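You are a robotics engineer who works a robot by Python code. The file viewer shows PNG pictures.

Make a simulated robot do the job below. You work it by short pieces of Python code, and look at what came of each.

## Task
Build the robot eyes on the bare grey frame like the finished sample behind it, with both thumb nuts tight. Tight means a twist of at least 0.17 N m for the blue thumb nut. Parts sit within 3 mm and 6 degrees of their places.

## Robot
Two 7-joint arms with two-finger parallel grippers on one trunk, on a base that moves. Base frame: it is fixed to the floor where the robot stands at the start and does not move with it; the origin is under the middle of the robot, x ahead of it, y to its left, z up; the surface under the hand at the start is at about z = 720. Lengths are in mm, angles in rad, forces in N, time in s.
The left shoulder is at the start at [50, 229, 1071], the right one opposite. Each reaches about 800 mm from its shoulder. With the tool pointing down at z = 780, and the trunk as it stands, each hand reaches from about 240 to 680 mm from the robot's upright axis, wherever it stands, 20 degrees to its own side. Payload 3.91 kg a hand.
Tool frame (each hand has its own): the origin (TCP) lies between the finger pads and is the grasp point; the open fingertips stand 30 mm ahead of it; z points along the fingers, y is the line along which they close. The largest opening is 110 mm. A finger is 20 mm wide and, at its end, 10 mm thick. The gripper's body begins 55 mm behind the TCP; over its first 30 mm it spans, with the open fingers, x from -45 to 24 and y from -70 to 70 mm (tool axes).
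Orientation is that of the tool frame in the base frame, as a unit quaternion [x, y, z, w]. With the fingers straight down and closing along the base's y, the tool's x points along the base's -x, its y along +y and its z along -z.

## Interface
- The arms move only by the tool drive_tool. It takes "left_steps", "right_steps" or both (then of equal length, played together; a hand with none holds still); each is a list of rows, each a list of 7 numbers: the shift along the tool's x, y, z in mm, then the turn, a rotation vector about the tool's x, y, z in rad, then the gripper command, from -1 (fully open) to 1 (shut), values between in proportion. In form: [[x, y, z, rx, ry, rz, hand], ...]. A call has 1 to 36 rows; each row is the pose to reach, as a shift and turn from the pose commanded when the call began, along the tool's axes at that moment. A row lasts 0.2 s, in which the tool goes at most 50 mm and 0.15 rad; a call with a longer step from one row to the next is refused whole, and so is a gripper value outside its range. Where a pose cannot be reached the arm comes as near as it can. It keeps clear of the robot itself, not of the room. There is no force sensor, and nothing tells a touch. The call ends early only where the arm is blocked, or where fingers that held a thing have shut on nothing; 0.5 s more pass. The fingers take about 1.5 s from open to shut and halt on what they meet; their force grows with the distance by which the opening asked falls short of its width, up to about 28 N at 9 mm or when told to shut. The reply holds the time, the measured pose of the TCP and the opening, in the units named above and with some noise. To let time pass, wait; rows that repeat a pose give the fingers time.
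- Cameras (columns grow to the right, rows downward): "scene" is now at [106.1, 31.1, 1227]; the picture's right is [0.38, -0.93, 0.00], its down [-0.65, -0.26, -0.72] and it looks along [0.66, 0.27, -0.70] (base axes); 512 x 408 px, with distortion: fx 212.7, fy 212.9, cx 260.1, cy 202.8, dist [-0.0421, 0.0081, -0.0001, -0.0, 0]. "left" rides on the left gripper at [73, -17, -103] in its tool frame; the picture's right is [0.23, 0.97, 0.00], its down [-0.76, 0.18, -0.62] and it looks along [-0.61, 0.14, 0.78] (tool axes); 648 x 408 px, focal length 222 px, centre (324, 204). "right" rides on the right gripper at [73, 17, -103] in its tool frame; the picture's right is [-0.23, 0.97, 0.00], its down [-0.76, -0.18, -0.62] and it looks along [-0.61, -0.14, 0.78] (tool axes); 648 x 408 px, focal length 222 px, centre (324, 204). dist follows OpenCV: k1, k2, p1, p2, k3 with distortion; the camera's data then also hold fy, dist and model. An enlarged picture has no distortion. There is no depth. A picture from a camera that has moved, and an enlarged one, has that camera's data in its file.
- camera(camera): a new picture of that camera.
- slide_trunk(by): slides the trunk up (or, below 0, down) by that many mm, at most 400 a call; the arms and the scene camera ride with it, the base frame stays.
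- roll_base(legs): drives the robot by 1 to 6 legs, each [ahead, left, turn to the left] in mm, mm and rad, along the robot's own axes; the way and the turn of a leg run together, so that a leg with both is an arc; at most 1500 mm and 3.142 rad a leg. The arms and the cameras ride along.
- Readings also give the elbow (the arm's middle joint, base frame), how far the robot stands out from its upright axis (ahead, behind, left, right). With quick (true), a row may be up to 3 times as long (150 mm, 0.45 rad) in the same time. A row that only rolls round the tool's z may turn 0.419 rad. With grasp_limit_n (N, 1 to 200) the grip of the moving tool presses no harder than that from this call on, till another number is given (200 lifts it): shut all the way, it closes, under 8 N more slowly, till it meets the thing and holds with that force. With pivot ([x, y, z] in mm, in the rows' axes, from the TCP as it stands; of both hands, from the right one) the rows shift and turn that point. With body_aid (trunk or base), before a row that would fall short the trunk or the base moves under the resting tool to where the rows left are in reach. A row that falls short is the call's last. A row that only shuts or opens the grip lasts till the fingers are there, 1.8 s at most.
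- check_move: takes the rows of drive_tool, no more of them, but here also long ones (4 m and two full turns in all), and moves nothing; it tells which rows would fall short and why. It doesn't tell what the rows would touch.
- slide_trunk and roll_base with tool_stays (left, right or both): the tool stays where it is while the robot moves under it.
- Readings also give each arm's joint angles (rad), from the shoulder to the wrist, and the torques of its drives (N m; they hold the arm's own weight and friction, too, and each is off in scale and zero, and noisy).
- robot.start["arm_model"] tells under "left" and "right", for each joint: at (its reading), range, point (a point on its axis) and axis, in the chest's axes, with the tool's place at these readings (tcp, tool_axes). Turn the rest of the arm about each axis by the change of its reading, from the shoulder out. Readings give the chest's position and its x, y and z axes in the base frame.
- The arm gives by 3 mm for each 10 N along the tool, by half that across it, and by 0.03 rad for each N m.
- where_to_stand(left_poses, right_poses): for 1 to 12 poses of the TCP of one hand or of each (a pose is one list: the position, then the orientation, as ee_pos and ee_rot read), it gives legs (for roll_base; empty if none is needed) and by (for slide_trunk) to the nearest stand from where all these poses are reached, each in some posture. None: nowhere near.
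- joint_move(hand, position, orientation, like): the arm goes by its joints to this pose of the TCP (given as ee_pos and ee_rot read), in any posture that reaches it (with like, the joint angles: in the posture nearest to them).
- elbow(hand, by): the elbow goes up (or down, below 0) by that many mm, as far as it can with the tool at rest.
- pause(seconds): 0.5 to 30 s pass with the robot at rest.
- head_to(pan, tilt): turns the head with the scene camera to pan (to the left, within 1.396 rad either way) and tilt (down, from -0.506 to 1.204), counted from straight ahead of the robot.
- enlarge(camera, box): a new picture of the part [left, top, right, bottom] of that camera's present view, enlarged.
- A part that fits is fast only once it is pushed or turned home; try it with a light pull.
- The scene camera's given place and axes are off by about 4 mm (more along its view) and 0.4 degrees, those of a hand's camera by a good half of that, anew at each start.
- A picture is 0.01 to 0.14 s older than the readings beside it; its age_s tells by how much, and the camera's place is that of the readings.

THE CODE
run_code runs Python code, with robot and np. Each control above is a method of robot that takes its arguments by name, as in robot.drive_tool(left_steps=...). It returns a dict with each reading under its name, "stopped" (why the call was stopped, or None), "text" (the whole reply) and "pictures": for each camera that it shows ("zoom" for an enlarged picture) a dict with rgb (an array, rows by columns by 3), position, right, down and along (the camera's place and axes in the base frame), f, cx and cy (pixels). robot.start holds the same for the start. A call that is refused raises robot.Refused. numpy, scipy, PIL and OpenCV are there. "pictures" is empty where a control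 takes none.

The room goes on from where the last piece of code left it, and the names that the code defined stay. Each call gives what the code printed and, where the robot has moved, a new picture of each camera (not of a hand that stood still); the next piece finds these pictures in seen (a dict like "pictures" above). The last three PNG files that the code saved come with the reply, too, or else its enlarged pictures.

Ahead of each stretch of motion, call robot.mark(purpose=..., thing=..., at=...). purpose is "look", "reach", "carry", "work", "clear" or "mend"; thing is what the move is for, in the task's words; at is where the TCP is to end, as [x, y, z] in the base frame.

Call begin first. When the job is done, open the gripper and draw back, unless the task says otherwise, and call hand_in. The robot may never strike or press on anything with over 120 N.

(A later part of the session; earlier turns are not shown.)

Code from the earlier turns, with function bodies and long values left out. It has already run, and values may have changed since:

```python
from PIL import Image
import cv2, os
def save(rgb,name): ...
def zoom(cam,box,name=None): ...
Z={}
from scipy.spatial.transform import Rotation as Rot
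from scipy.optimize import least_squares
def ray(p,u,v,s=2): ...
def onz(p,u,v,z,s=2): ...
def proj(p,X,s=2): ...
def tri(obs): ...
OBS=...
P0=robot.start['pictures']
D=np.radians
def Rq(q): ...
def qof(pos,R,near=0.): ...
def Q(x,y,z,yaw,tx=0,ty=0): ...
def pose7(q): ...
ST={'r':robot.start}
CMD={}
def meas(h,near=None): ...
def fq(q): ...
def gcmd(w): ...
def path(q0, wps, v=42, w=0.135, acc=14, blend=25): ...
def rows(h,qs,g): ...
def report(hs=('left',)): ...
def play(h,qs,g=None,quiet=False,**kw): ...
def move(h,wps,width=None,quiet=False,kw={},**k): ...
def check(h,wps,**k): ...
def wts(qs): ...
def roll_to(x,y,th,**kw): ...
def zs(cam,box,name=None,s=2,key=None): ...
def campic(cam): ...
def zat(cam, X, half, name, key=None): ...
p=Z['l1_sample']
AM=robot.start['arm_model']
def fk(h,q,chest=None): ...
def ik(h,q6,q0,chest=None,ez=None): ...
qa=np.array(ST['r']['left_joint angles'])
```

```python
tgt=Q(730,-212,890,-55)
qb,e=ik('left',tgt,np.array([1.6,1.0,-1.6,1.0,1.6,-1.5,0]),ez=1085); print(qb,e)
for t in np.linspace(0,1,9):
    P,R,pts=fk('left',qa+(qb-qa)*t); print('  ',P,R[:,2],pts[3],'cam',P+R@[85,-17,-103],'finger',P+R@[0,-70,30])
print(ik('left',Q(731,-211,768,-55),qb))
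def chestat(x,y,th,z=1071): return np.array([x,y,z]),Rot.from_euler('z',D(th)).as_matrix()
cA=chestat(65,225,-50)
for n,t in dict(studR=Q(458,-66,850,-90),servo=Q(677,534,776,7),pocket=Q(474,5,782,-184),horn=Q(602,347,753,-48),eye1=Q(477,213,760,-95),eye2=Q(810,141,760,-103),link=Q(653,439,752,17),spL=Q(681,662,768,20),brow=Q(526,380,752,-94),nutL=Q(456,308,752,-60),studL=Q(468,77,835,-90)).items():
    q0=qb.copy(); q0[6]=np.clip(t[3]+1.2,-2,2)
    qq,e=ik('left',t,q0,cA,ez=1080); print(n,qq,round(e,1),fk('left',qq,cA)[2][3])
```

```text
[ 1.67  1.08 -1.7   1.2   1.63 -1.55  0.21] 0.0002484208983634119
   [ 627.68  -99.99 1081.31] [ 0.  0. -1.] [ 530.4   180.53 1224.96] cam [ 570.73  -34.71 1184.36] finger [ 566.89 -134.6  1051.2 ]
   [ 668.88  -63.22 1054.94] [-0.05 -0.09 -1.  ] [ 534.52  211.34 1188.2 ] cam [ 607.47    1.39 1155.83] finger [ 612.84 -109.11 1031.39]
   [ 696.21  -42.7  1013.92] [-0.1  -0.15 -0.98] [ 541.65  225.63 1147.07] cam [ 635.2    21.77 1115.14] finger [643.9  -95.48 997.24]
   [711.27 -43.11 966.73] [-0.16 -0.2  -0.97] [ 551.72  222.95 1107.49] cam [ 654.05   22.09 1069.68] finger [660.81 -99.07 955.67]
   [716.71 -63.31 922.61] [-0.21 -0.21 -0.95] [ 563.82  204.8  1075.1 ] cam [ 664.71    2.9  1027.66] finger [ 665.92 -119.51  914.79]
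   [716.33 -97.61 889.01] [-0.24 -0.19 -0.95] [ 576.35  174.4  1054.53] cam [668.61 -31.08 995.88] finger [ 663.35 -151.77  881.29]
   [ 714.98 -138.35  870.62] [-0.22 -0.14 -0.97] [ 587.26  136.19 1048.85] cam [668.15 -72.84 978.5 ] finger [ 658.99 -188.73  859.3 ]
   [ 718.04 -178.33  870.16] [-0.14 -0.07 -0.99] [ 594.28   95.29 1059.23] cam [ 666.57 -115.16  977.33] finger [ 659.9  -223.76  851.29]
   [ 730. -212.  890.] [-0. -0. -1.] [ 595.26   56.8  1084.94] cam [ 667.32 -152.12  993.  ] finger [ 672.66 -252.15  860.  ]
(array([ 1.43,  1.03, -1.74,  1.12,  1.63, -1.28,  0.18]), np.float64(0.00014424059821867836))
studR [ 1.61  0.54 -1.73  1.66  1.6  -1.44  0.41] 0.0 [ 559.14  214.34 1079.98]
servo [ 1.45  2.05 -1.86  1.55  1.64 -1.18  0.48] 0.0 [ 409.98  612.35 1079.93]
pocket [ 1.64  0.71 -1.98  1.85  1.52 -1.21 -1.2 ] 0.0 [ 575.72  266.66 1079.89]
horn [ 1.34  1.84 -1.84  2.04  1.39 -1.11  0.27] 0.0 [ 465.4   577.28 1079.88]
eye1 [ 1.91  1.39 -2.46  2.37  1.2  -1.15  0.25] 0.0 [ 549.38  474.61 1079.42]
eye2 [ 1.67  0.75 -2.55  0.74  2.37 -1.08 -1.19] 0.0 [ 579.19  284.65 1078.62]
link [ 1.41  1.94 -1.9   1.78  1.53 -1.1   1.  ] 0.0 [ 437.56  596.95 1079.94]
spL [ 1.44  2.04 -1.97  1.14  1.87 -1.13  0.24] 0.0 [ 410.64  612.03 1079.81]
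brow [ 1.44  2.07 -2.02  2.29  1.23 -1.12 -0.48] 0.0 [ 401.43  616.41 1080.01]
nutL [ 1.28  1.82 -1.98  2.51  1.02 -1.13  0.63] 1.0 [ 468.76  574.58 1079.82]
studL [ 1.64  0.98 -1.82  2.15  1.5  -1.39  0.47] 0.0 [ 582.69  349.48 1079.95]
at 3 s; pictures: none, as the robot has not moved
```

```python
tgt=Q(730,-212,915,-55)
qb,e=ik('left',tgt,qb,ez=1095)
robot.mark(purpose='reach',thing='spacer',at=[731,-211,768])
p7=pose7(tgt)
r=robot.joint_move(hand='left',position=p7[:3],orientation=p7[3:],like=[float(x) for x in qb]); ST['r']=r; CMD['left']=tgt.copy()
print(r['text']); report()
zat('left',[730,-212,745],35,'z1.png','l2_sp')
zat('left',[720,-130,770],60,'z2.png','l2_sample')
```

```text
t: 6.6
left_ee_pos: [730.1, -212.6, 915.4]
left_ee_rot: [0.461, 0.887, -0.001, 0.001]
left_grip_width: 110.1
left_joint angles: [1.682, 1.08, -1.63, 1.194, 1.606, -1.623, 0.209]
left_joint torques: [10.81, -1.06, 6.02, 0.79, -0.02, -0.1, 0.09]
left_elbow: [595.8, 56.5, 1087.9]
right_ee_pos: [296.6, -344.6, 1071.4]
right_ee_rot: [0.504, 0.864, 0.0, 0.0]
right_grip_width: 109.6
right_joint angles: [1.911, 0.11, -1.386, 1.415, -1.26, 1.833, -1.763]
right_joint torques: [12.52, 0.55, 3.57, -2.07, -0.03, -0.35, 0.08]
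right_elbow: [16.8, -417.0, 1179.9]
trunk travel left (down, up): [-291.0, 212.0]
robot x, y, heading: [61.9, -0.1, -1.054]
stands out: [559.0, 295.0, 552.0, 304.0]
chest position: [61.4, -0.9, 1070.6]
chest axes: [[0.4925, -0.8703, 0.0001], [0.8703, 0.4925, 0.0], [0.0, 0.0, 1.0]]
head pan, tilt: [0.384, 0.771]
t 6.6 stopped None chest [61.4, -0.9, 1070.6]
left meas [ 730.1  -212.6   915.4   -54.92   -0.15   -0.05] err [ 0.1  -0.6   0.4   0.08 -0.15 -0.05] w 110.1
  q [1.682, 1.08, -1.63, 1.194, 1.606, -1.623, 0.209] elbow [595.8, 56.5, 1087.9] tau [10.81, -1.06, 6.02, 0.79, -0.02, -0.1, 0.09]
at 7 s; pictures: scene, left, z1.png, z2.png
```

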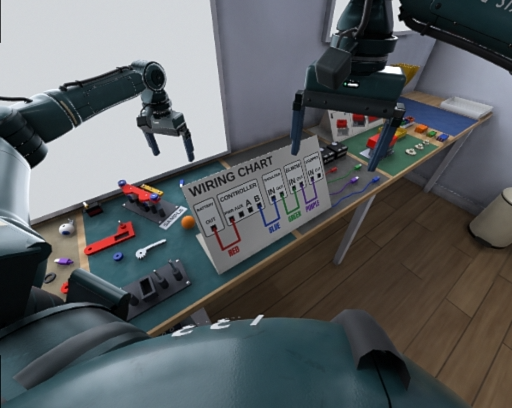

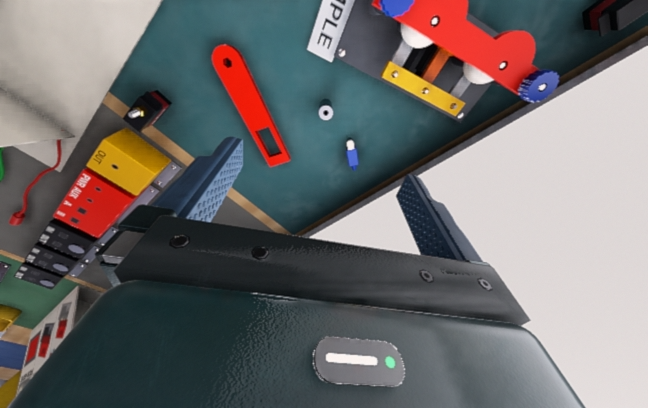

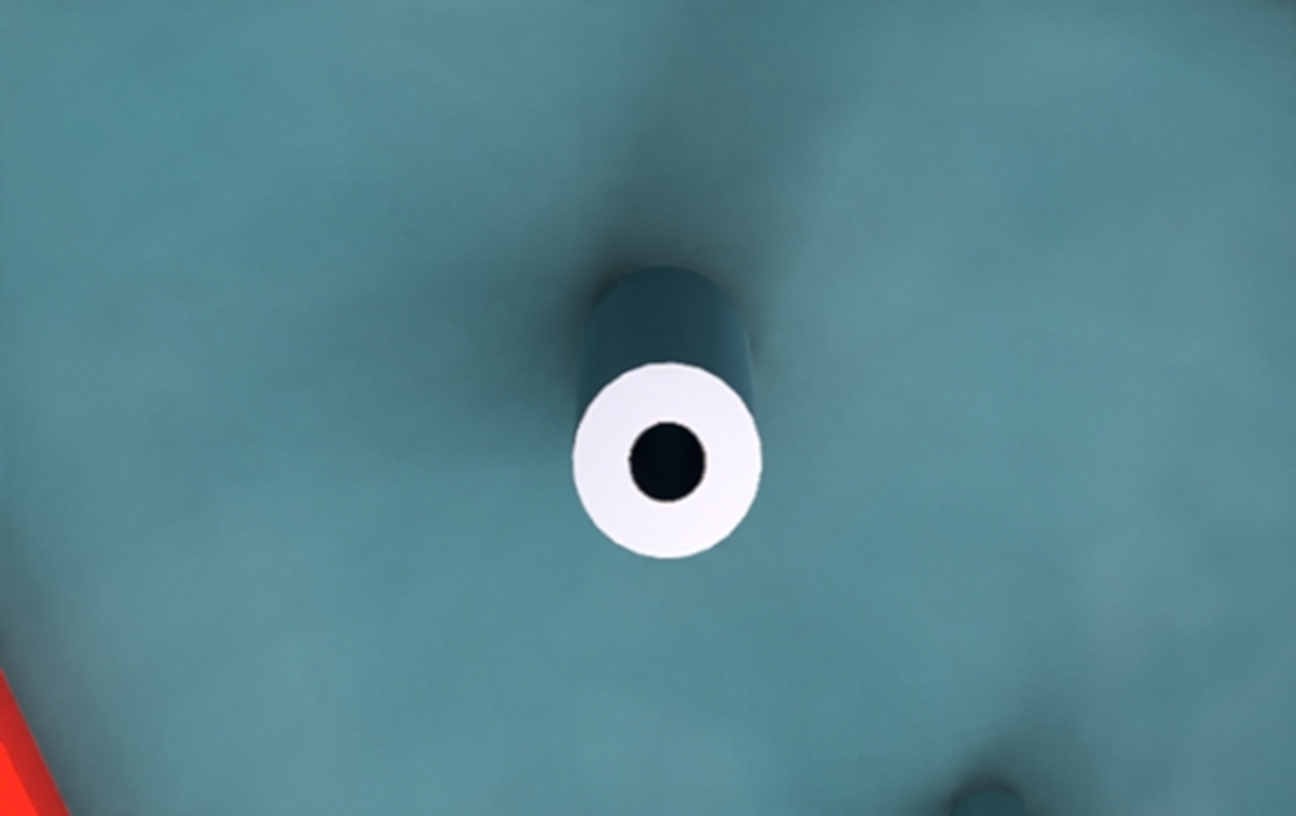

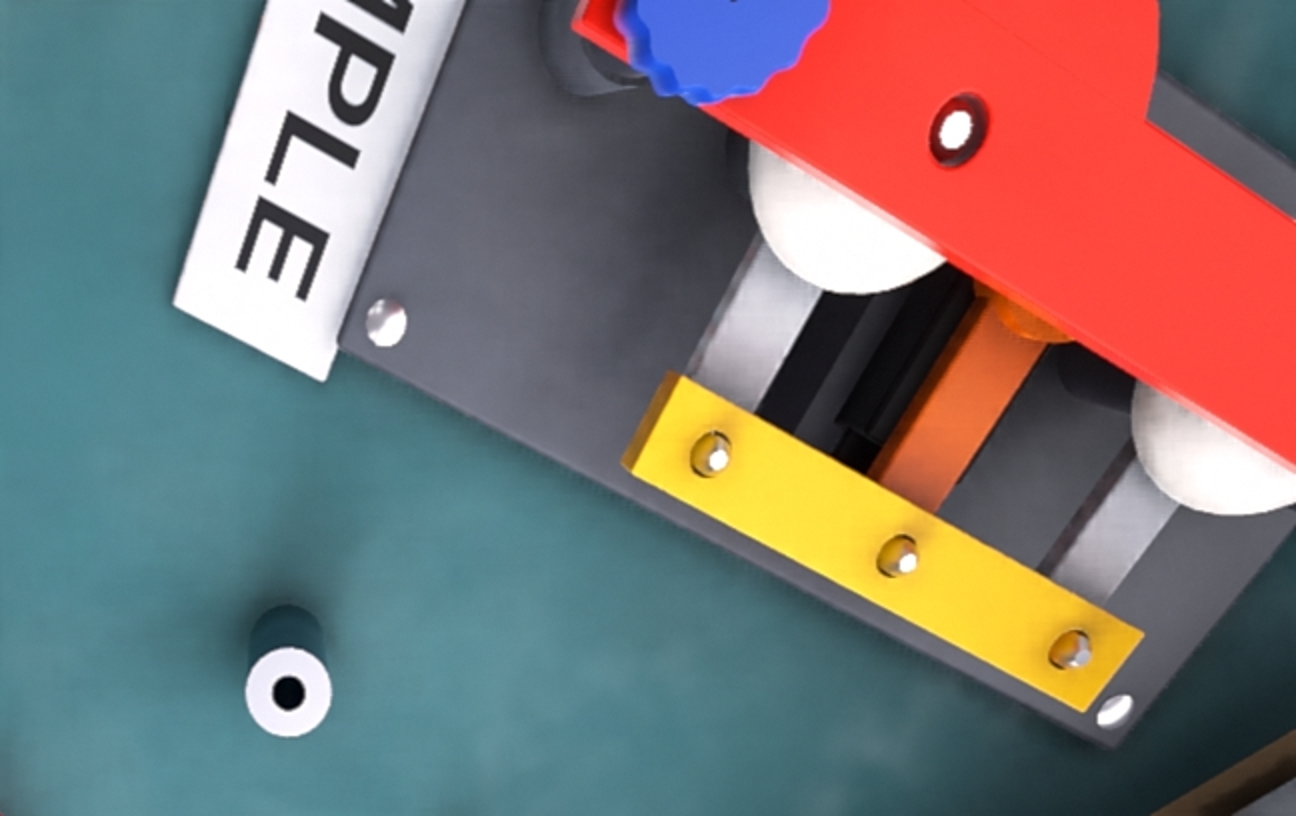

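```python
def camR(p): return np.stack([p['right'],p['down'],p['along']],1)
np.set_printoptions(precision=4)
for p,r,h in [(P0['left'],robot.start,'left'),(Z['l1_sample'],Z['l1_sample']['read'],'left'),(Z['l2_sp'],ST['r'],'left'),(P0['right'],robot.start,'right'),(campic('right'),ST['r'],'right')]:
    R=Rot.from_quat(r[h+'_ee_rot']).as_matrix(); print(h,r[h+'_ee_rot'],R.T@(p['position']-r[h+'_ee_pos']),(R.T@camR(p)).T.ravel())
print('vs cmd',Rq(CMD['left']).T@(Z['l2_sp']['position']-CMD['left'][:3]),(Rq(CMD['left']).T@camR(Z['l2_sp'])).T.ravel())
np.set_printoptions(precision=2)
zs('left',[180,125,290,195],'z1.png',key='lf1')
zs('left',[365,165,475,235],'z2.png',key='lf2')
zs('left',[90,130,540,408],'z3.png',key='lf3')
p=Z['l2_sp']; print(onz(p,667.5,461,754))
```

```text
left [0.0, 1.0, 0.0, 0.001] [  74.6933  -18.1    -103.4496] [ 0.2284  0.9736 -0.002  -0.7617  0.1775 -0.6231 -0.6062  0.1438  0.7821]
left [0.503, 0.864, 0.001, 0.001] [  72.8066  -18.7149 -101.8042] [ 0.2275  0.9738  0.0028 -0.7627  0.18   -0.6213 -0.6054  0.1392  0.7836]
left [0.461, 0.887, -0.001, 0.001] [  73.5383  -16.8061 -101.7845] [ 0.2241  0.9746  0.0005 -0.7617  0.1755 -0.6238 -0.608   0.1395  0.7816]
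right [0.0, 1.0, 0.0, 0.0] [  73.8   16.8 -101. ] [-0.2267  0.9739  0.0001 -0.7607 -0.177  -0.6246 -0.6083 -0.1416  0.781 ]
right [0.504, 0.864, 0.0, 0.0] [  73.9078   15.3705 -102.    ] [-0.2291  0.9734  0.0007 -0.7613 -0.1787 -0.6233 -0.6066 -0.1434  0.782 ]
vs cmd [  73.2417  -17.079  -102.    ] [ 0.2254  0.9743  0.0019 -0.7597  0.177  -0.6257 -0.6099  0.1396  0.7801]
[ 732.7  -212.29  754.  ]
at 7 s; pictures: z1.png, z2.png, z3.png
```

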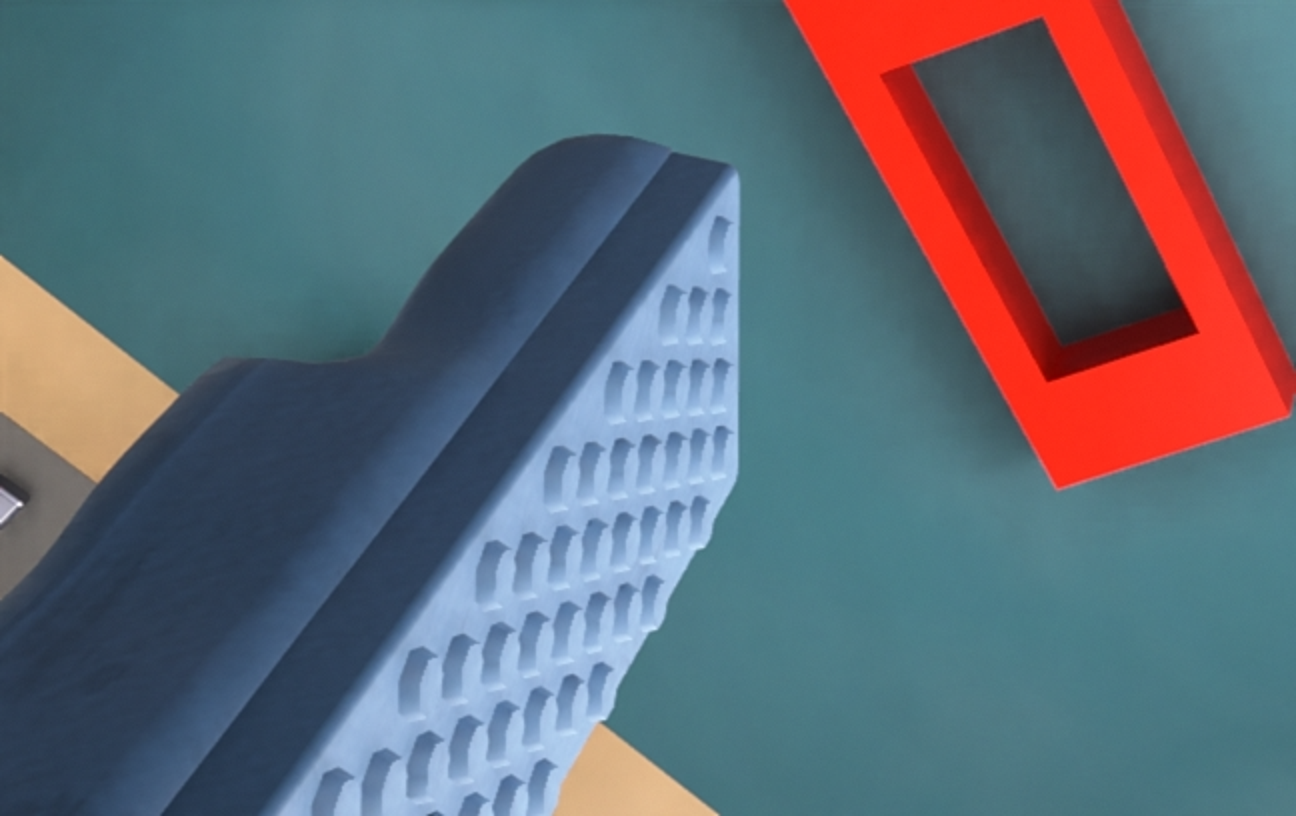

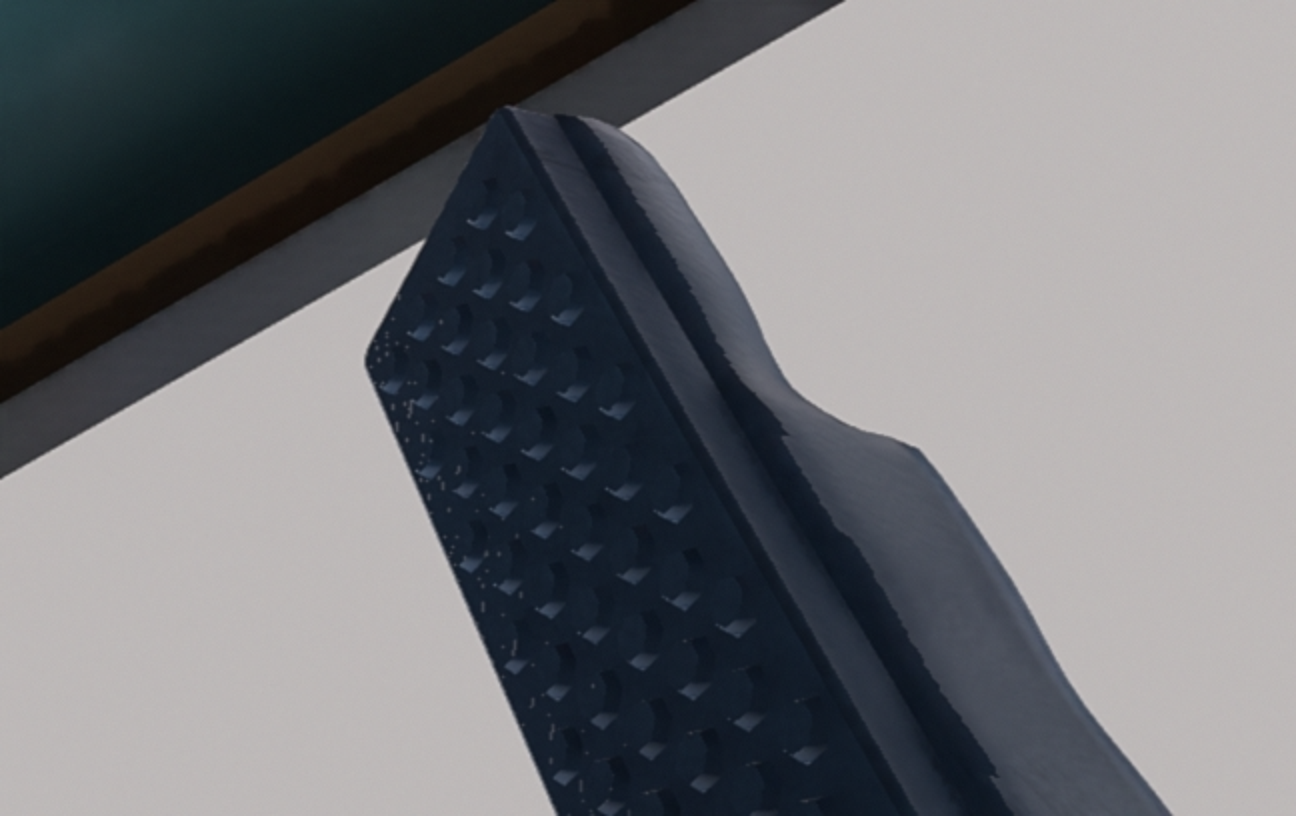

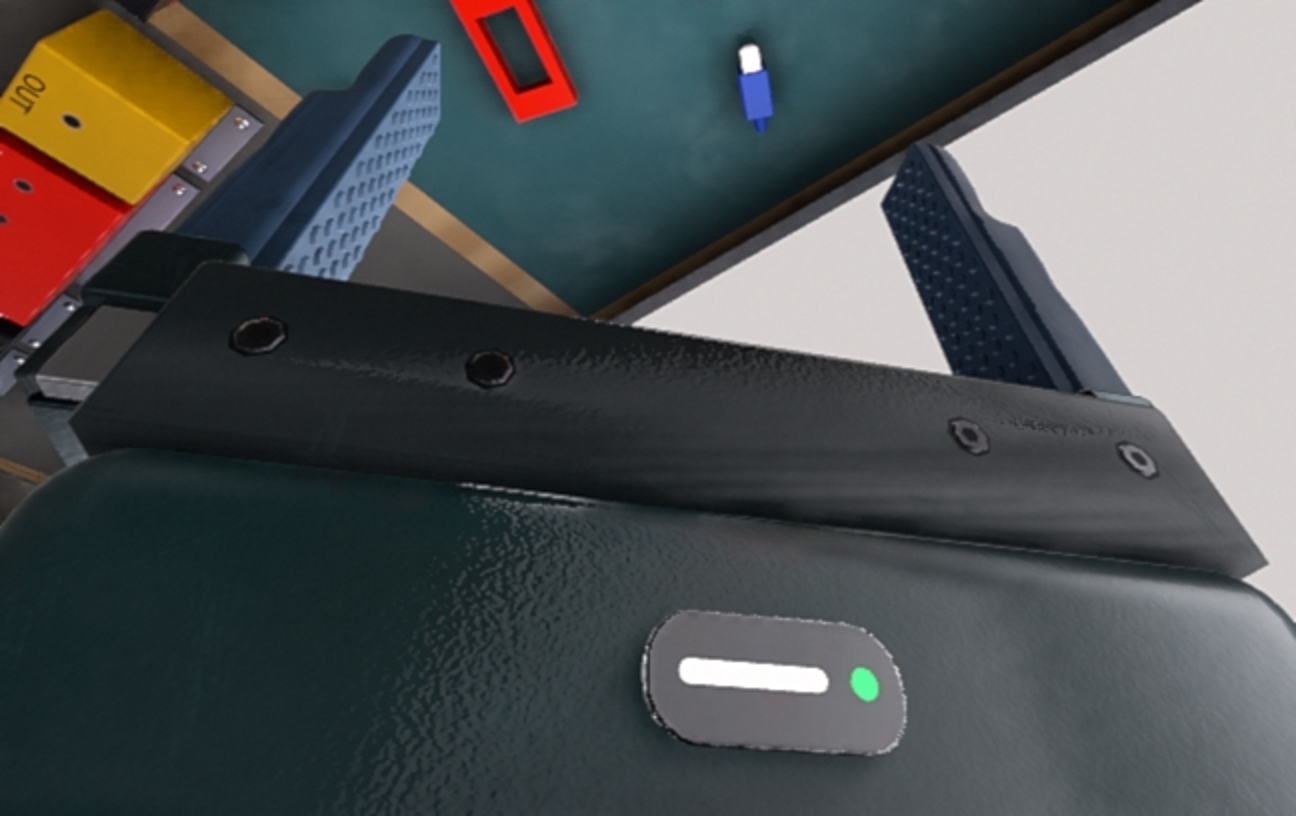

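```python
def orth(M): u,s,v=np.linalg.svd(M); return u@v
MN={'left':(np.array([73.4,-17.1,-102.6]),orth(np.array([[0.2267,0.9740,0],[-0.7607,0.1771,-0.6246],[-0.6083,0.1416,0.7810]]).T)),
    'right':(np.array([73.4,17.1,-102.6]),orth(np.array([[-0.2267,0.9740,0],[-0.7607,-0.1771,-0.6246],[-0.6083,-0.1416,0.7810]]).T))}
for k,p in Z.items():
    if 'cam' not in p: p['cam']={'s':'scene','l':'left','r':'right'}[k[0]]
CAL={c:np.zeros(6) for c in('left','right','scene')}
def toolof(p):
    t,M=MN[p['cam']]; R=orth(camR(p))@M.T; return p['position']-R@t,R
def cpose(p,cal=None):
    c=(cal or CAL)[p['cam']]
    if '_R' not in p: p['_R']=orth(camR(p))
    R=p['_R']; return p['position']+R@c[:3],R@Rot.from_rotvec(c[3:]).as_matrix()
def ray(p,u,v,s=2):
    o,R=cpose(p); d=R@[(u/s-p['cx'])/p['f'],(v/s-p['cy'])/p['f'],1]; return o,d/np.linalg.norm(d)
def proj(p,X,s=2,cal=None):
    o,R=cpose(p,cal); d=(np.asarray(X,float)-o)@R
    return np.stack([(d[...,0]/d[...,2]*p['f']+p['cx'])*s,(d[...,1]/d[...,2]*p['f']+p['cy'])*s],-1)
def intool(p,u,v,zt):
    o,d=ray(p,u,v); P,R=toolof(p); o=R.T@(o-P); d=R.T@d; return o+d*(zt-o[2])/d[2]
FT=[('lf1',739,167,(1,-1)),('lf1',739,478,(-1,-1)),('lf2',503,103,(1,1)),('lf2',363,357,(-1,1))]
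for k,u,v,s in FT: print(intool(Z[k],u,v,30))
OBS['spR']+=[('l2_sp',667.5,461),('l2_sample',288.5,692)]
OBS['S_scr2']+=[('l2_sample',386,322)];OBS['S_pinN']+=[('l2_sample',956,129)]
OBS['S_lpN']+=[('l2_sample',719,459)];OBS['S_lpM']+=[('l2_sample',908,562)];OBS['S_lpF']+=[('l2_sample',1083,657)]
OBS['S_scr4']=[('l2_sample',1114,710),('l1_sample',908,633)]
ZFIX={}; EXTRA=[]
def ba(show=True,useft=True):
    names=list(OBS); X0=np.array([tri(OBS[n])[0] for n in names]); cams=list(CAL)
    def f(x):
        cal={c:x[6*i:6*i+6]*[1,1,1,.001,.001,.001] for i,c in enumerate(cams)}; ft=x[18:21]; X=x[21:].reshape(-1,3); res=[]
        for i,c in enumerate(cams): res+=list(x[6*i:6*i+6]/(np.array([3,3,5,5,5,5]) if c=='scene' else np.array([1.7,1.7,2.5,3,3,3])))
        cp={}
        def e(k,u,v,P):
            p=Z[k]
            if k not in cp: cp[k]=cpose(p,cal)
            o,R=cp[k]; d=(P-o)@R; sg=np.hypot(0.75/p['f'],np.hypot(0.0003,0.1/d[2]))
            return [(d[0]/d[2]-(u/2-p['cx'])/p['f'])/sg,(d[1]/d[2]-(v/2-p['cy'])/p['f'])/sg]
        for n,P in zip(names,X):
            for k,u,v in OBS[n]: res+=e(k,u,v,P)
        XX=dict(zip(names,X))
        for fn in EXTRA: res+=list(np.atleast_1d(fn(XX)))
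        res+=list((ft-[9.7,55.4,30])/[0.7,0.4,0.5])
        if useft:
            for k,u,v,s in FT:
                P,R=toolof(Z[k]); res+=e(k,u,v,P+R@(ft*[s[0],s[1],1]))
        return np.array(res)
    s=least_squares(f,np.r_[np.concatenate([CAL[c]/[1,1,1,.001,.001,.001] for c in cams]),[9.7,55.4,30],X0.ravel()],loss='soft_l1',f_scale=1.5,max_nfev=25)
    for i,c in enumerate(cams): CAL[c]=s.x[6*i:6*i+6]*[1,1,1,.001,.001,.001]; print(c,s.x[6*i:6*i+6])
    print('ft',s.x[18:21],'rms',np.sqrt(np.mean(s.fun**2)))
    PT=dict(zip(names,s.x[21:].reshape(-1,3)))
    if show:
        for n in names: print(n,PT[n],tri(OBS[n])[1])
    return PT
PT=ba()
```

```text
[  8.77 -53.8   30.  ]
[-10.36 -53.73  30.  ]
[ 9.17 57.08 30.  ]
[-10.07  56.91  30.  ]
left [-2.76 -0.19 -8.9  -2.96  6.56  0.75]
right [-1.32 -0.17 -5.64 -1.14  1.53  1.87]
scene [-2.23 -0.23 -9.42  0.99 -2.14 -1.13]
ft [10.14 58.51 30.25] rms 0.7709650514322269
studL [464.04  77.02 818.56] [0.16 0.07 0.1 ]
pinL [462.06  41.32 806.48] [0.11 0.13 0.05]
pinR [457.78 -30.04 806.88] [0.05 0.12 0.16]
studR [455.46 -65.42 819.09] [0.09 0.09]
scrNL [440.4   91.37 732.28] [0.13 0.05 0.13]
scrNR [430.83 -77.01 732.44] [0.09 0.12 0.07]
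scrFL [513.9   87.29 732.31] [0.02 0.02]
scrFR [504.34 -81.23 732.33] [0.09 0.09]
pkNL [450.77  16.46 753.83] [0.11 0.18 0.09]
pkNR [449.64  -3.77 753.72] [0.28 0.14 0.23]
pkFL [490.72  14.15 753.91] [0.08 0.1  0.04]
pkFR [489.52  -6.03 753.91] [0.03 0.1  0.09]
pkoNL [445.88  21.89 753.38] [0.18 0.25 0.16]
pkoNR [444.13  -8.58 753.71] [0.01 0.05 0.04]
plNL [434.    97.9  734.19] [1.28 0.34 1.24]
browH1 [517.31 309.14 733.47] [0.03 0.08 0.09]
browH2 [519.62 344.93 733.68] [0.02 0.02 0.04]
browH3 [524.25 416.73 733.74] [0.03 0.07 0.04]
browH4 [526.73 452.69 733.54] [0.16 0.1  0.07]
linkH1 [614.49 429.06 734.85] [0.15 0.25 0.15]
linkH2 [648.75 439.89 734.93] [0.02 0.21 0.21]
linkH3 [683.11 451.12 734.88] [0.11 0.06 0.16]
hornHex [598.46 347.38 737.9 ] [0.39 0.19 0.22]
hornPin [570.02 378.02 745.16] [0.14 0.7  0.59]
servoHex [683.32 535.38 770.71] [0.45 0.16 0.3 ]
spL [673.01 662.06 757.67] [0.18 0.09 0.15]
spR [ 729.24 -210.62  756.85] [0.23 0.26 0.35 0.73 0.23 0.22]
nutR [616.73  42.94 736.89] [0.44 0.18 0.54]
S_nutN [ 689.49 -110.7   818.53] [0.25 0.23 0.26 0.44 0.3 ]
S_nutF [820.17 -50.18 818.62] [0.15 0.42 0.13 0.31]
S_pinN [722.19 -95.64 807.21] [0.32 0.19 0.3  0.35 0.33 0.2 ]
S_pinF [787.07 -65.31 807.4 ] [0.23 0.13 0.21 0.18]
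S_hex [753.78 -79.45 780.3 ] [0.01 0.01]
S_scr1 [667.52 -93.38 732.33] [0.21 0.28 0.49 0.12]
S_scr2 [ 698.86 -160.39  731.87] [0.1  0.41 0.71 0.48 0.25]
S_lpN [ 739.99 -133.54  787.26] [0.14 0.12 0.37 0.26 0.41]
S_scr3 [820.61 -22.37 733.26] [0.03 0.03]
S_lpM [ 772.73 -118.33  787.15] [0.38 0.11 0.16 0.34]
S_lpF [ 805.42 -103.25  787.39] [0.26 0.14 0.04 0.33]
eye2 [806.71 145.21 757.48] [0.11 0.11]
eye2pin [846.69 134.82 747.84] [0.06 0.06]
S_scr4 [851.71 -89.3  733.2 ] [0.27 0.27]
at 7 s; pictures: none, as the robot has not moved
```

```python
for k,p in Z.items(): p['stand']=1 if (k[:2] in('l1','l2','s1','lf')) else 0
STAND={'cur':1}; SO={0:np.zeros(3),1:np.zeros(3)}
def sxf(st,so=None):
    a=(so or SO)[st]; c,s=np.cos(a[2]),np.sin(a[2]); R=np.array([[c,-s,0],[s,c,0],[0,0,1]]); return np.array([a[0],a[1],0]),R
def cpose(p,cal=None,so=None):
    c=(cal or CAL)[p['cam']]
    if '_R' not in p: p['_R']=orth(camR(p))
    R=p['_R']; t,S=sxf(p.get('stand',STAND['cur']),so)
    return t+S@(p['position']+R@c[:3]),S@R@cv2.Rodrigues(c[3:])[0]
_zs=zs
def zs(cam,box,name=None,s=2,key=None):
    p=_zs(cam,box,name,s,key); p['stand']=STAND['cur']; return p
SC=np.array([1,1,1,.001,.001,.001])
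def ba(show=True):
    names=list(OBS); X0=np.array([tri(OBS[n])[0] for n in names]); cams=list(CAL); sts=[s for s in SO if s!=STAND['cur']]; n0=21+3*len(sts)
    def unpack(x):
        cal={c:x[6*i:6*i+6]*SC for i,c in enumerate(cams)}; so={s:x[21+3*i:24+3*i]*[1,1,.001] for i,s in enumerate(sts)}; so[STAND['cur']]=np.zeros(3); return cal,so
    def f(x):
        cal,so=unpack(x); ft=x[18:21]; X=x[n0:].reshape(-1,3); res=[]
        for i,c in enumerate(cams): res+=list(x[6*i:6*i+6]/(np.array([3,3,5,5,5,5]) if c=='scene' else np.array([1.7,1.7,2.5,3,3,3])))
        res+=list(x[21:n0]/8)
        cp={}
        def e(k,u,v,P):
            p=Z[k]
            if k not in cp: cp[k]=cpose(p,cal,so)
            o,R=cp[k]; d=(P-o)@R; sg=np.hypot(0.75/p['f'],np.hypot(0.0003,0.1/d[2]))
            r=np.array([(d[0]/d[2]-(u/2-p['cx'])/p['f'])/sg,(d[1]/d[2]-(v/2-p['cy'])/p['f'])/sg]); return list(r/(1+r@r/4)**.25)
        for n,P in zip(names,X):
            for k,u,v in OBS[n]: res+=e(k,u,v,P)
        XX=dict(zip(names,X))
        for fn in EXTRA: res+=list(np.atleast_1d(fn(XX)))
        res+=list((ft-[9.7,55.4,30])/[0.7,0.4,0.5])
        for k,u,v,s in FT:
            P,R=toolof(Z[k]); t,S=sxf(Z[k]['stand'],so); res+=e(k,u,v,t+S@(P+R@(ft*[s[0],s[1],1])))
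        return np.array(res)
    s=least_squares(f,np.r_[np.concatenate([CAL[c]/SC for c in cams]),[9.7,55.4,30],np.concatenate([SO[s]/[1,1,.001] for s in sts]),X0.ravel()],max_nfev=15)
    cal,so=unpack(s.x); CAL.update(cal); SO.update(so)
    sd=np.sqrt(np.diag(np.linalg.inv(s.jac.T@s.jac)))
    for i,c in enumerate(cams): print(c,s.x[6*i:6*i+6],'+-',sd[6*i:6*i+6])
    print('ft',s.x[18:21],'stands',s.x[21:n0],'rms',np.sqrt(np.mean(s.fun**2)))
    PT=dict(zip(names,s.x[n0:].reshape(-1,3)))
    if show:
        for n in names: print(n,PT[n],tri(OBS[n])[1])
    return PT
for c in CAL: CAL[c]=np.zeros(6)
PT=ba()
```

```text
left [-2.8  -1.3  -1.8  -4.8   7.62 -0.27] +- [0.13 0.35 0.93 1.02 0.66 1.  ]
right [ 1.66 -1.28  1.44 -2.11  3.06  1.27] +- [0.82 0.86 1.01 1.4  1.21 1.16]
scene [-2.28  0.77 -1.02  2.01 -2.93 -1.99] +- [1.03 1.04 1.11 1.47 1.16 0.87]
ft [ 9.7  55.77 29.86] stands [-1.3  -7.92  2.3 ] rms 0.5081787241345928
studL [466.63  72.59 813.69] [0.16 0.1  0.07]
pinL [464.81  37.   801.61] [0.13 0.14 0.07]
pinR [460.81 -34.14 801.97] [0.06 0.14 0.19]
studR [458.62 -69.41 814.13] [0.1 0.1]
scrNL [443.14  86.85 727.64] [0.12 0.04 0.14]
scrNR [434.23 -81.03 727.64] [0.08 0.11 0.07]
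scrFL [516.41  83.05 727.77] [0.02 0.02]
scrFR [507.52 -84.96 727.67] [0.09 0.09]
pkNL [453.72  12.21 749.09] [0.1  0.18 0.1 ]
pkNR [452.67  -7.96 748.96] [0.27 0.13 0.24]
pkFL [493.54  10.05 749.22] [0.07 0.1  0.04]
pkFR [492.42 -10.07 749.2 ] [0.02 0.1  0.09]
pkoNL [448.82  17.61 748.63] [0.16 0.24 0.17]
pkoNR [447.19 -12.78 748.94] [0.02 0.04 0.03]
plNL [436.8   93.32 729.28] [1.28 0.33 1.23]
browH1 [518.98 304.17 729.06] [0.03 0.08 0.1 ]
browH2 [521.15 339.86 729.29] [0.03 0.03 0.04]
browH3 [525.5  411.43 729.39] [0.04 0.06 0.04]
browH4 [527.84 447.28 729.21] [0.18 0.12 0.08]
linkH1 [615.42 424.06 730.59] [0.17 0.26 0.18]
linkH2 [649.54 434.99 730.71] [0.07 0.22 0.25]
linkH3 [683.76 446.31 730.7 ] [0.16 0.1  0.21]
hornHex [599.73 342.59 733.57] [0.39 0.21 0.2 ]
hornPin [571.26 373.02 740.81] [0.15 0.69 0.59]
servoHex [683.62 530.3  766.45] [0.44 0.18 0.27]
spL [673.24 656.77 753.19] [0.18 0.1  0.15]
spR [ 731.93 -212.91  752.52] [0.24 0.27 0.22 0.74 0.27 0.27]
nutR [619.06  39.22 732.47] [0.43 0.21 0.55]
S_nutN [ 691.89 -113.54  813.97] [0.12 0.31 0.22 0.24 0.34]
S_nutF [822.1  -52.95 814.11] [0.17 0.35 0.14 0.31]
S_pinN [724.68 -98.61 802.51] [0.25 0.21 0.33 0.31 0.29 0.23]
S_pinF [789.13 -68.09 802.93] [0.15 0.16 0.13 0.19]
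S_hex [755.96 -82.25 775.92] [0.05 0.05]
S_scr1 [670.13 -96.35 728.03] [0.1  0.24 0.37 0.11]
S_scr2 [ 701.69 -163.1   727.46] [0.11 0.36 0.7  0.45 0.3 ]
S_lpN [ 742.46 -136.25  782.69] [0.21 0.11 0.27 0.28 0.34]
S_scr3 [822.73 -25.31 728.9 ] [0.07 0.07]
S_lpM [ 775.03 -121.06  782.57] [0.28 0.16 0.15 0.22]
S_lpF [ 807.62 -105.97  782.75] [0.15 0.07 0.03 0.11]
eye2 [808.69 141.81 752.66] [0.06 0.06]
eye2pin [848.63 131.55 743.04] [0.02 0.02]
S_scr4 [854.2  -92.   728.07] [0.15 0.15]
at 7 s; pictures: none, as the robot has not moved
```

```python
def true(h='left'):
    p=campic(h); p['cam']=h; P,R=toolof(p); return qof(P,R,CMD[h][3])
def report(hs=('left',)):
    r=ST['r']; print('t',r['t'],'stopped',r['stopped'],'chest',r['chest position'])
    for h in hs:
        t=true(h); print(h,'tool',fq(t),'err',fq(t-CMD[h]),'read err',fq(meas(h)-CMD[h])[:3],'w',r[h+'_grip_width']); print('  q',r[h+'_joint angles'],'elbow',r[h+'_elbow'],'tau',r[h+'_joint torques'])
robot.mark(purpose='reach',thing='spacer',at=[732,-213,765])
check('left',[Q(731.9,-212.9,800,-55),Q(731.9,-212.9,765,-55)],v=[40,18])
move('left',[Q(731.9,-212.9,800,-55),Q(731.9,-212.9,765,-55)],width=34,v=[30,18])
zat('left',[732,-213,745],28,'z1.png','l3_sp')
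zat('left',[770,-125,782],45,'z2.png','l3_sample')
```

```text
7 rows: every row is in reach
t 8.5 stopped None chest [61.4, -0.9, 1070.5]
left tool [ 731.47 -213.97  764.7   -55.03    0.05    0.06] err [-0.43 -1.07 -0.3  -0.03  0.05  0.06] read err [ 0.7 -0.7 -0.3] w 33.7
  q [1.396, 1.019, -1.693, 1.1, 1.613, -1.286, 0.173] elbow [592.6, 36.1, 1035.1] tau [11.48, 2.92, 5.25, 0.34, -0.07, 0.0, 0.11]
at 9 s; pictures: scene, left, z1.png, z2.png
```

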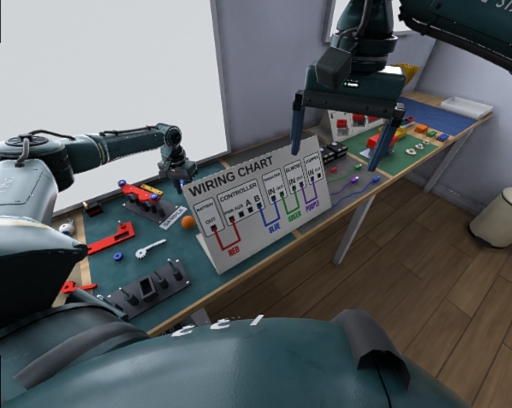

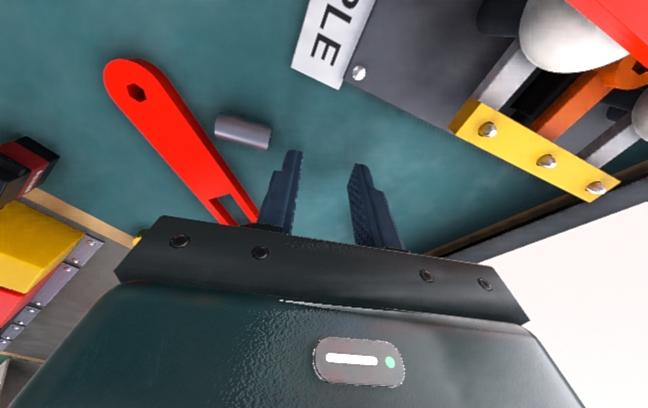

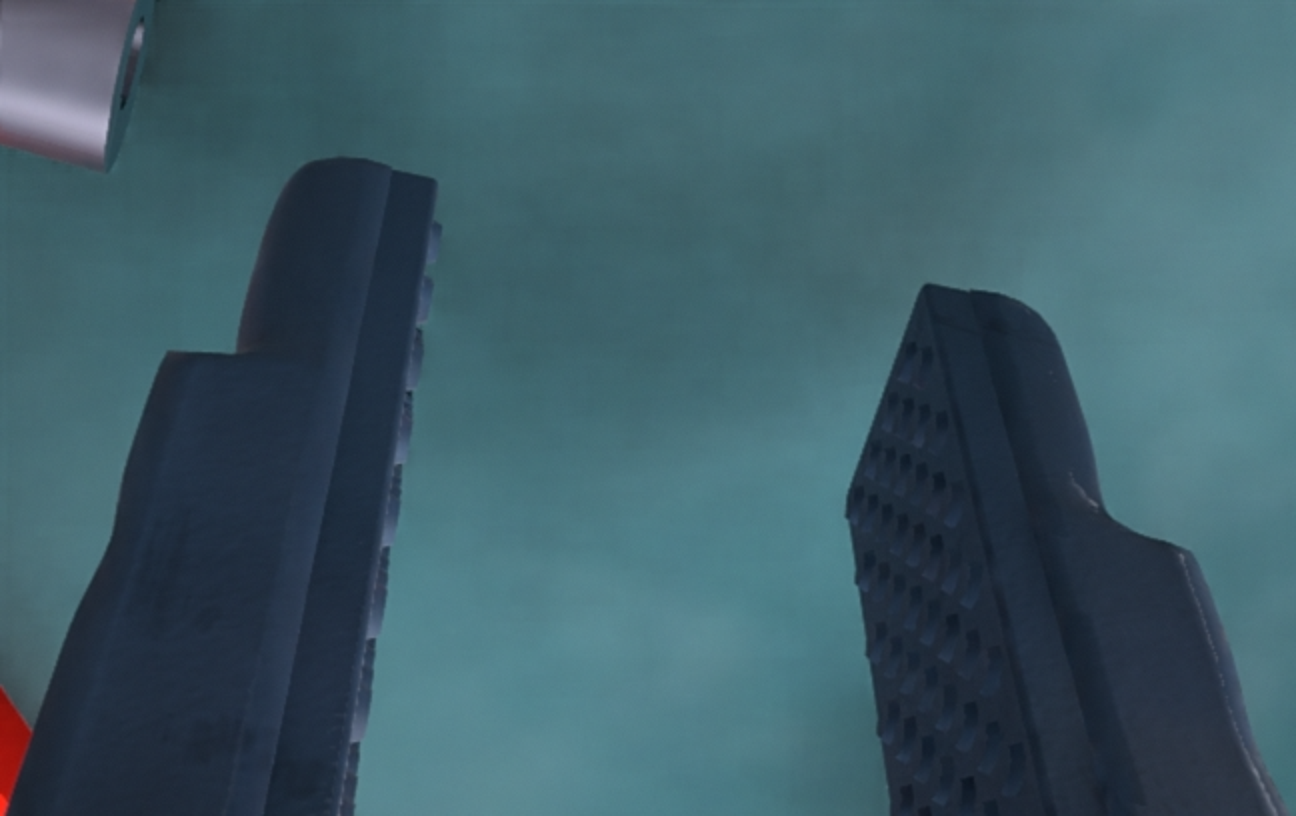

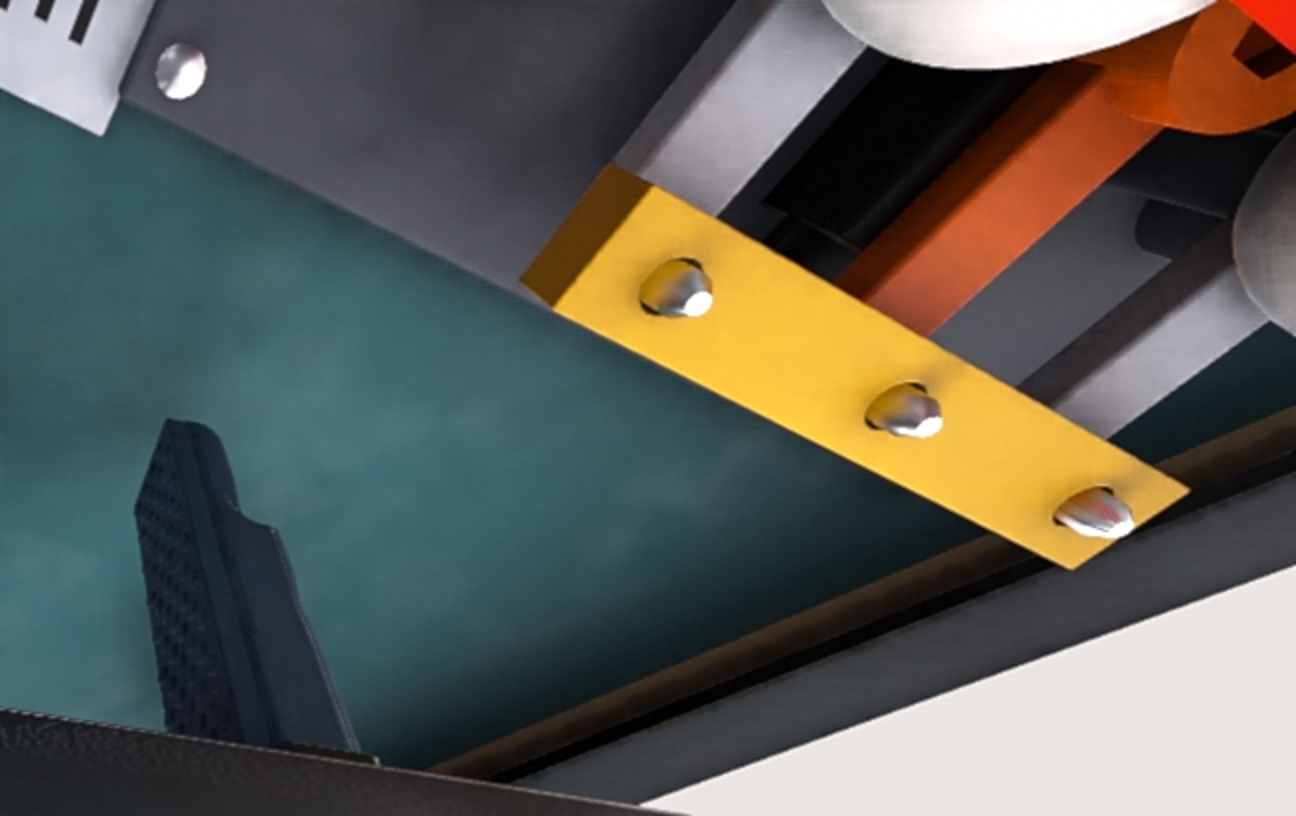

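```python
print(np.array([fq(q) for q in path(Q(730,-212,915,-55),[Q(731.9,-212.9,800,-55),Q(731.9,-212.9,765,-55)],v=[30,18])]))
print(ST['r']['text'])
zs('left',[185,90,315,200],'z1.png',key='l3_lying')
Z['l3']=dict(seen['left'],cam='left',stand=1)
print({k:v['age_s'] for k,v in ST['r']['pictures'].items()})
if 'left' in ST['r']['pictures']: save(ST['r']['pictures']['left']['rgb'],'z2.png')
zs('right',[520,40,648,160],'z3.png',key='r3')
for n,uv in [('S_scr2',(181,71)),('S_lpN',(698,304)),('S_lpM',(929,425)),('S_lpF',(1120,528))]:
    print(n,proj(Z['l3_sample'],PT[n]),uv); OBS[n]+=[('l3_sample',*uv)]
```

```text
[[ 730.1  -212.05  908.96  -55.      0.      0.  ]
 [ 730.4  -212.19  890.87  -55.      0.      0.  ]
 [ 730.85 -212.4   863.6   -55.      0.      0.  ]
 [ 731.31 -212.62  835.75  -55.      0.      0.  ]
 [ 731.74 -212.82  808.41  -55.      0.      0.  ]
 [ 731.9  -212.9   787.04  -55.      0.      0.  ]
 [ 731.9  -212.9   771.03  -55.      0.      0.  ]
 [ 731.9  -212.9   765.    -55.      0.      0.  ]]
t: 8.5
left_ee_pos: [732.6, -213.6, 764.7]
left_ee_rot: [0.463, 0.886, -0.001, 0.001]
left_grip_width: 33.7
left_joint angles: [1.396, 1.019, -1.693, 1.1, 1.613, -1.286, 0.173]
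left_joint torques: [11.48, 2.92, 5.25, 0.34, -0.07, 0.0, 0.11]
left_elbow: [592.6, 36.1, 1035.1]
right_ee_pos: [296.6, -344.6, 1071.3]
right_ee_rot: [0.504, 0.864, 0.0, 0.0]
right_grip_width: 109.6
right_joint angles: [1.911, 0.11, -1.386, 1.415, -1.26, 1.833, -1.763]
right_joint torques: [12.19, 0.58, 3.57, -2.25, 0.01, -0.31, 0.04]
right_elbow: [16.8, -417.0, 1179.9]
left joints allow a turn about the tool's z of: [3.142, -2.793]
trunk travel left (down, up): [-291.0, 212.0]
robot x, y, heading: [61.9, -0.2, -1.054]
stands out: [561.0, 295.0, 543.0, 304.0]
chest position: [61.4, -0.9, 1070.5]
chest axes: [[0.4925, -0.8703, 0.0], [0.8703, 0.4925, 0.0], [0.0, 0.0, 1.0]]
head pan, tilt: [0.384, 0.771]
{}
S_scr2 [184.31  77.36] (181, 71)
S_lpN [700.36 310.46] (698, 304)
S_lpM [928.88 431.41] (929, 425)
S_lpF [1119.42  533.47] (1120, 528)
at 9 s; pictures: z1.png, z3.png
```

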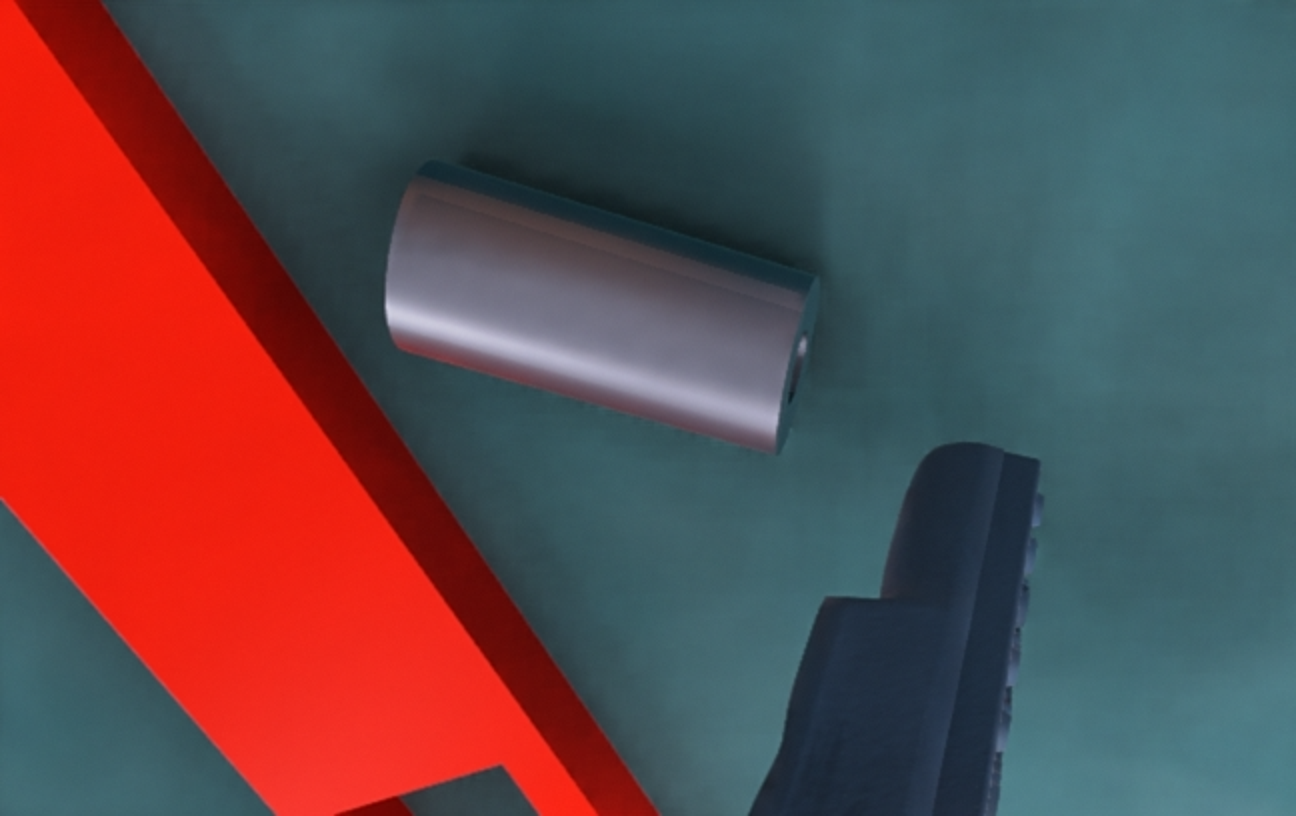

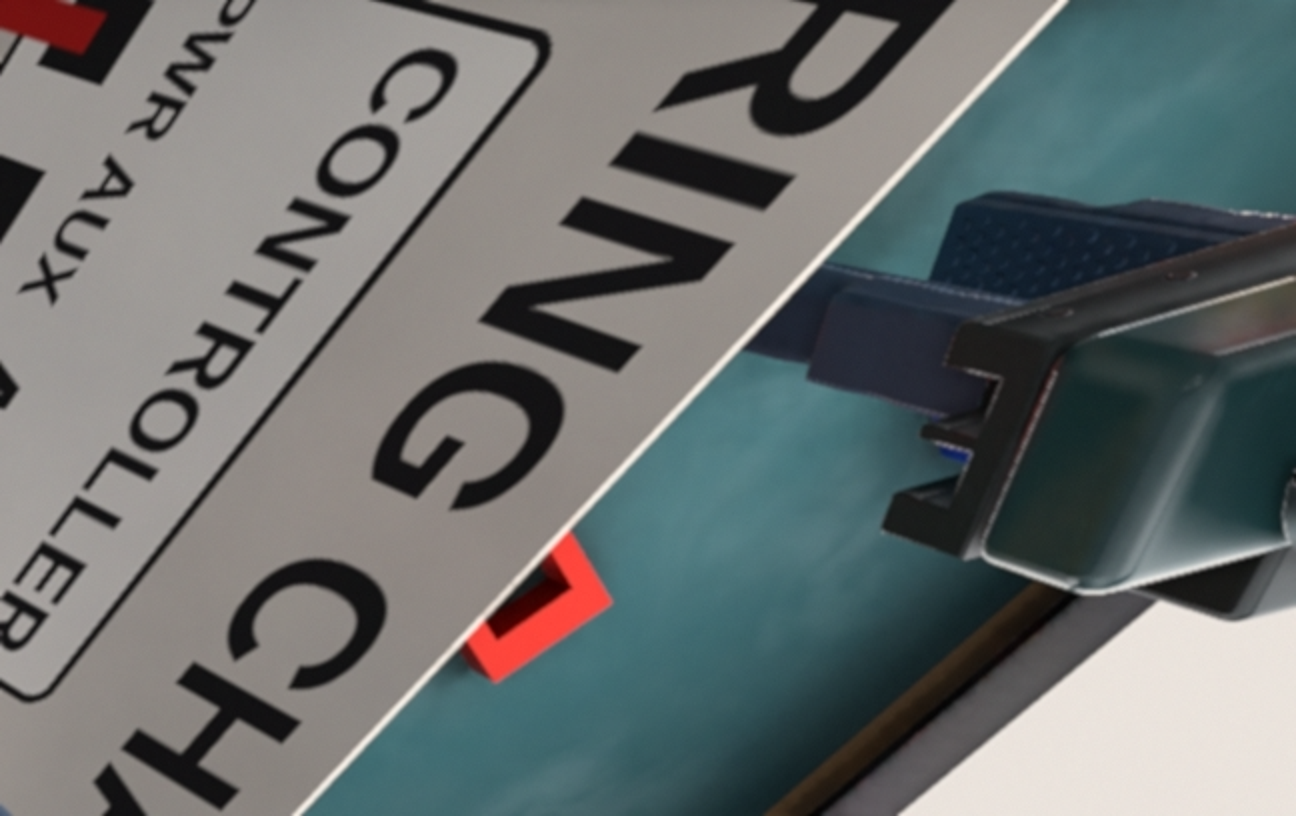

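```python
PT=ba(False)
for n in ['spR','S_scr2','S_lpN','studL','pinL','pinR','studR']: print(n,PT[n])
p=Z['l3_lying']
for zc in (728,729):
    A=np.array([onz(p,*q,zc) for q in [(432,160),(820,274),(778,455),(399,349),(798,368)]]);print(A)
    a=(A[0]+A[3])/2;b=(A[1]+A[2])/2; print('ends',a,b,np.linalg.norm(a-b),np.degrees(np.arctan2(*(b-a)[1::-1])))
print('red edge',onz(p,400,450,721),onz(p,662,815,721),onz(p,103,0,721))
l1=dict(Z['l1'],stand=1);l1['cam']='left'
print('red hex before',onz(l1,270,142,731),'now',onz(Z['l3'],137,93,731),'plug',onz(l1,342,181,731),'ball',onz(l1,291,98,740))
# check the spacer is at rest
p2=zs('left',[185,90,315,200]); print(np.abs(p2['rgb'].astype(float)-p['rgb']).mean())
qa=np.array(ST['r']['left_joint angles'])
for yaw in (-145,35):
    qq,e=ik('left',Q(684,-234,753,yaw),qa+[0,0,0,0,0,0,D(yaw+55)],ez=1040); print(yaw,qq,e)
```

```text
left [-2.78 -1.04 -1.76 -2.9   7.61 -0.79] +- [0.13 0.33 0.93 0.49 0.64 0.98]
right [ 1.31 -0.98  1.44 -1.08  2.71  0.43] +- [0.74 0.83 1.   1.32 1.21 1.08]
scene [-1.82  0.66 -1.51  0.92 -3.22 -2.43] +- [0.93 1.04 1.06 1.38 1.13 0.84]
ft [ 9.7  55.78 29.89] stands [-1.72 -6.84  2.09] rms 0.5273559732373843
spR [ 731.85 -212.89  751.75]
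S_scr2 [ 701.18 -162.89  726.83]
S_lpN [ 742.35 -135.99  781.93]
studL [466.09  73.06 813.34]
pinL [464.25  37.44 801.29]
pinR [460.26 -33.77 801.71]
studR [458.08 -69.07 813.89]
[[ 661.44 -237.45  728.  ]
 [ 688.58 -221.04  728.  ]
 [ 696.87 -236.72  728.  ]
 [ 668.34 -253.63  728.  ]
 [ 692.73 -228.92  728.  ]]
ends [ 664.89 -245.54  728.  ] [ 692.72 -228.88  728.  ] 32.44225964185427 30.906975922141772
[[ 661.51 -236.93  729.  ]
 [ 688.47 -220.63  729.  ]
 [ 696.69 -236.21  729.  ]
 [ 668.37 -253.    729.  ]
 [ 692.58 -228.46  729.  ]]
ends [ 664.94 -244.96  729.  ] [ 692.58 -228.42  729.  ] 32.21074794828424 30.9069759221417
red edge [ 673.67 -266.91  721.  ] [ 717.43 -284.28  721.  ] [ 636.33 -249.97  721.  ]
red hex before [ 371.27 -317.81  731.  ] now [ 593.43 -265.23  731.  ] plug [ 429.11 -306.64  731.  ] ball [ 378.59 -266.57  740.  ]
4.863868464052287
-145 [ 1.42  1.01 -1.77  1.26  1.59 -1.24 -1.22] 0.0001869574010674318
35 [ 1.42  1.01 -1.77  1.26  1.59 -1.24  1.93] 0.00018645414173079747
at 9 s; pictures: 069_zoom.png
```

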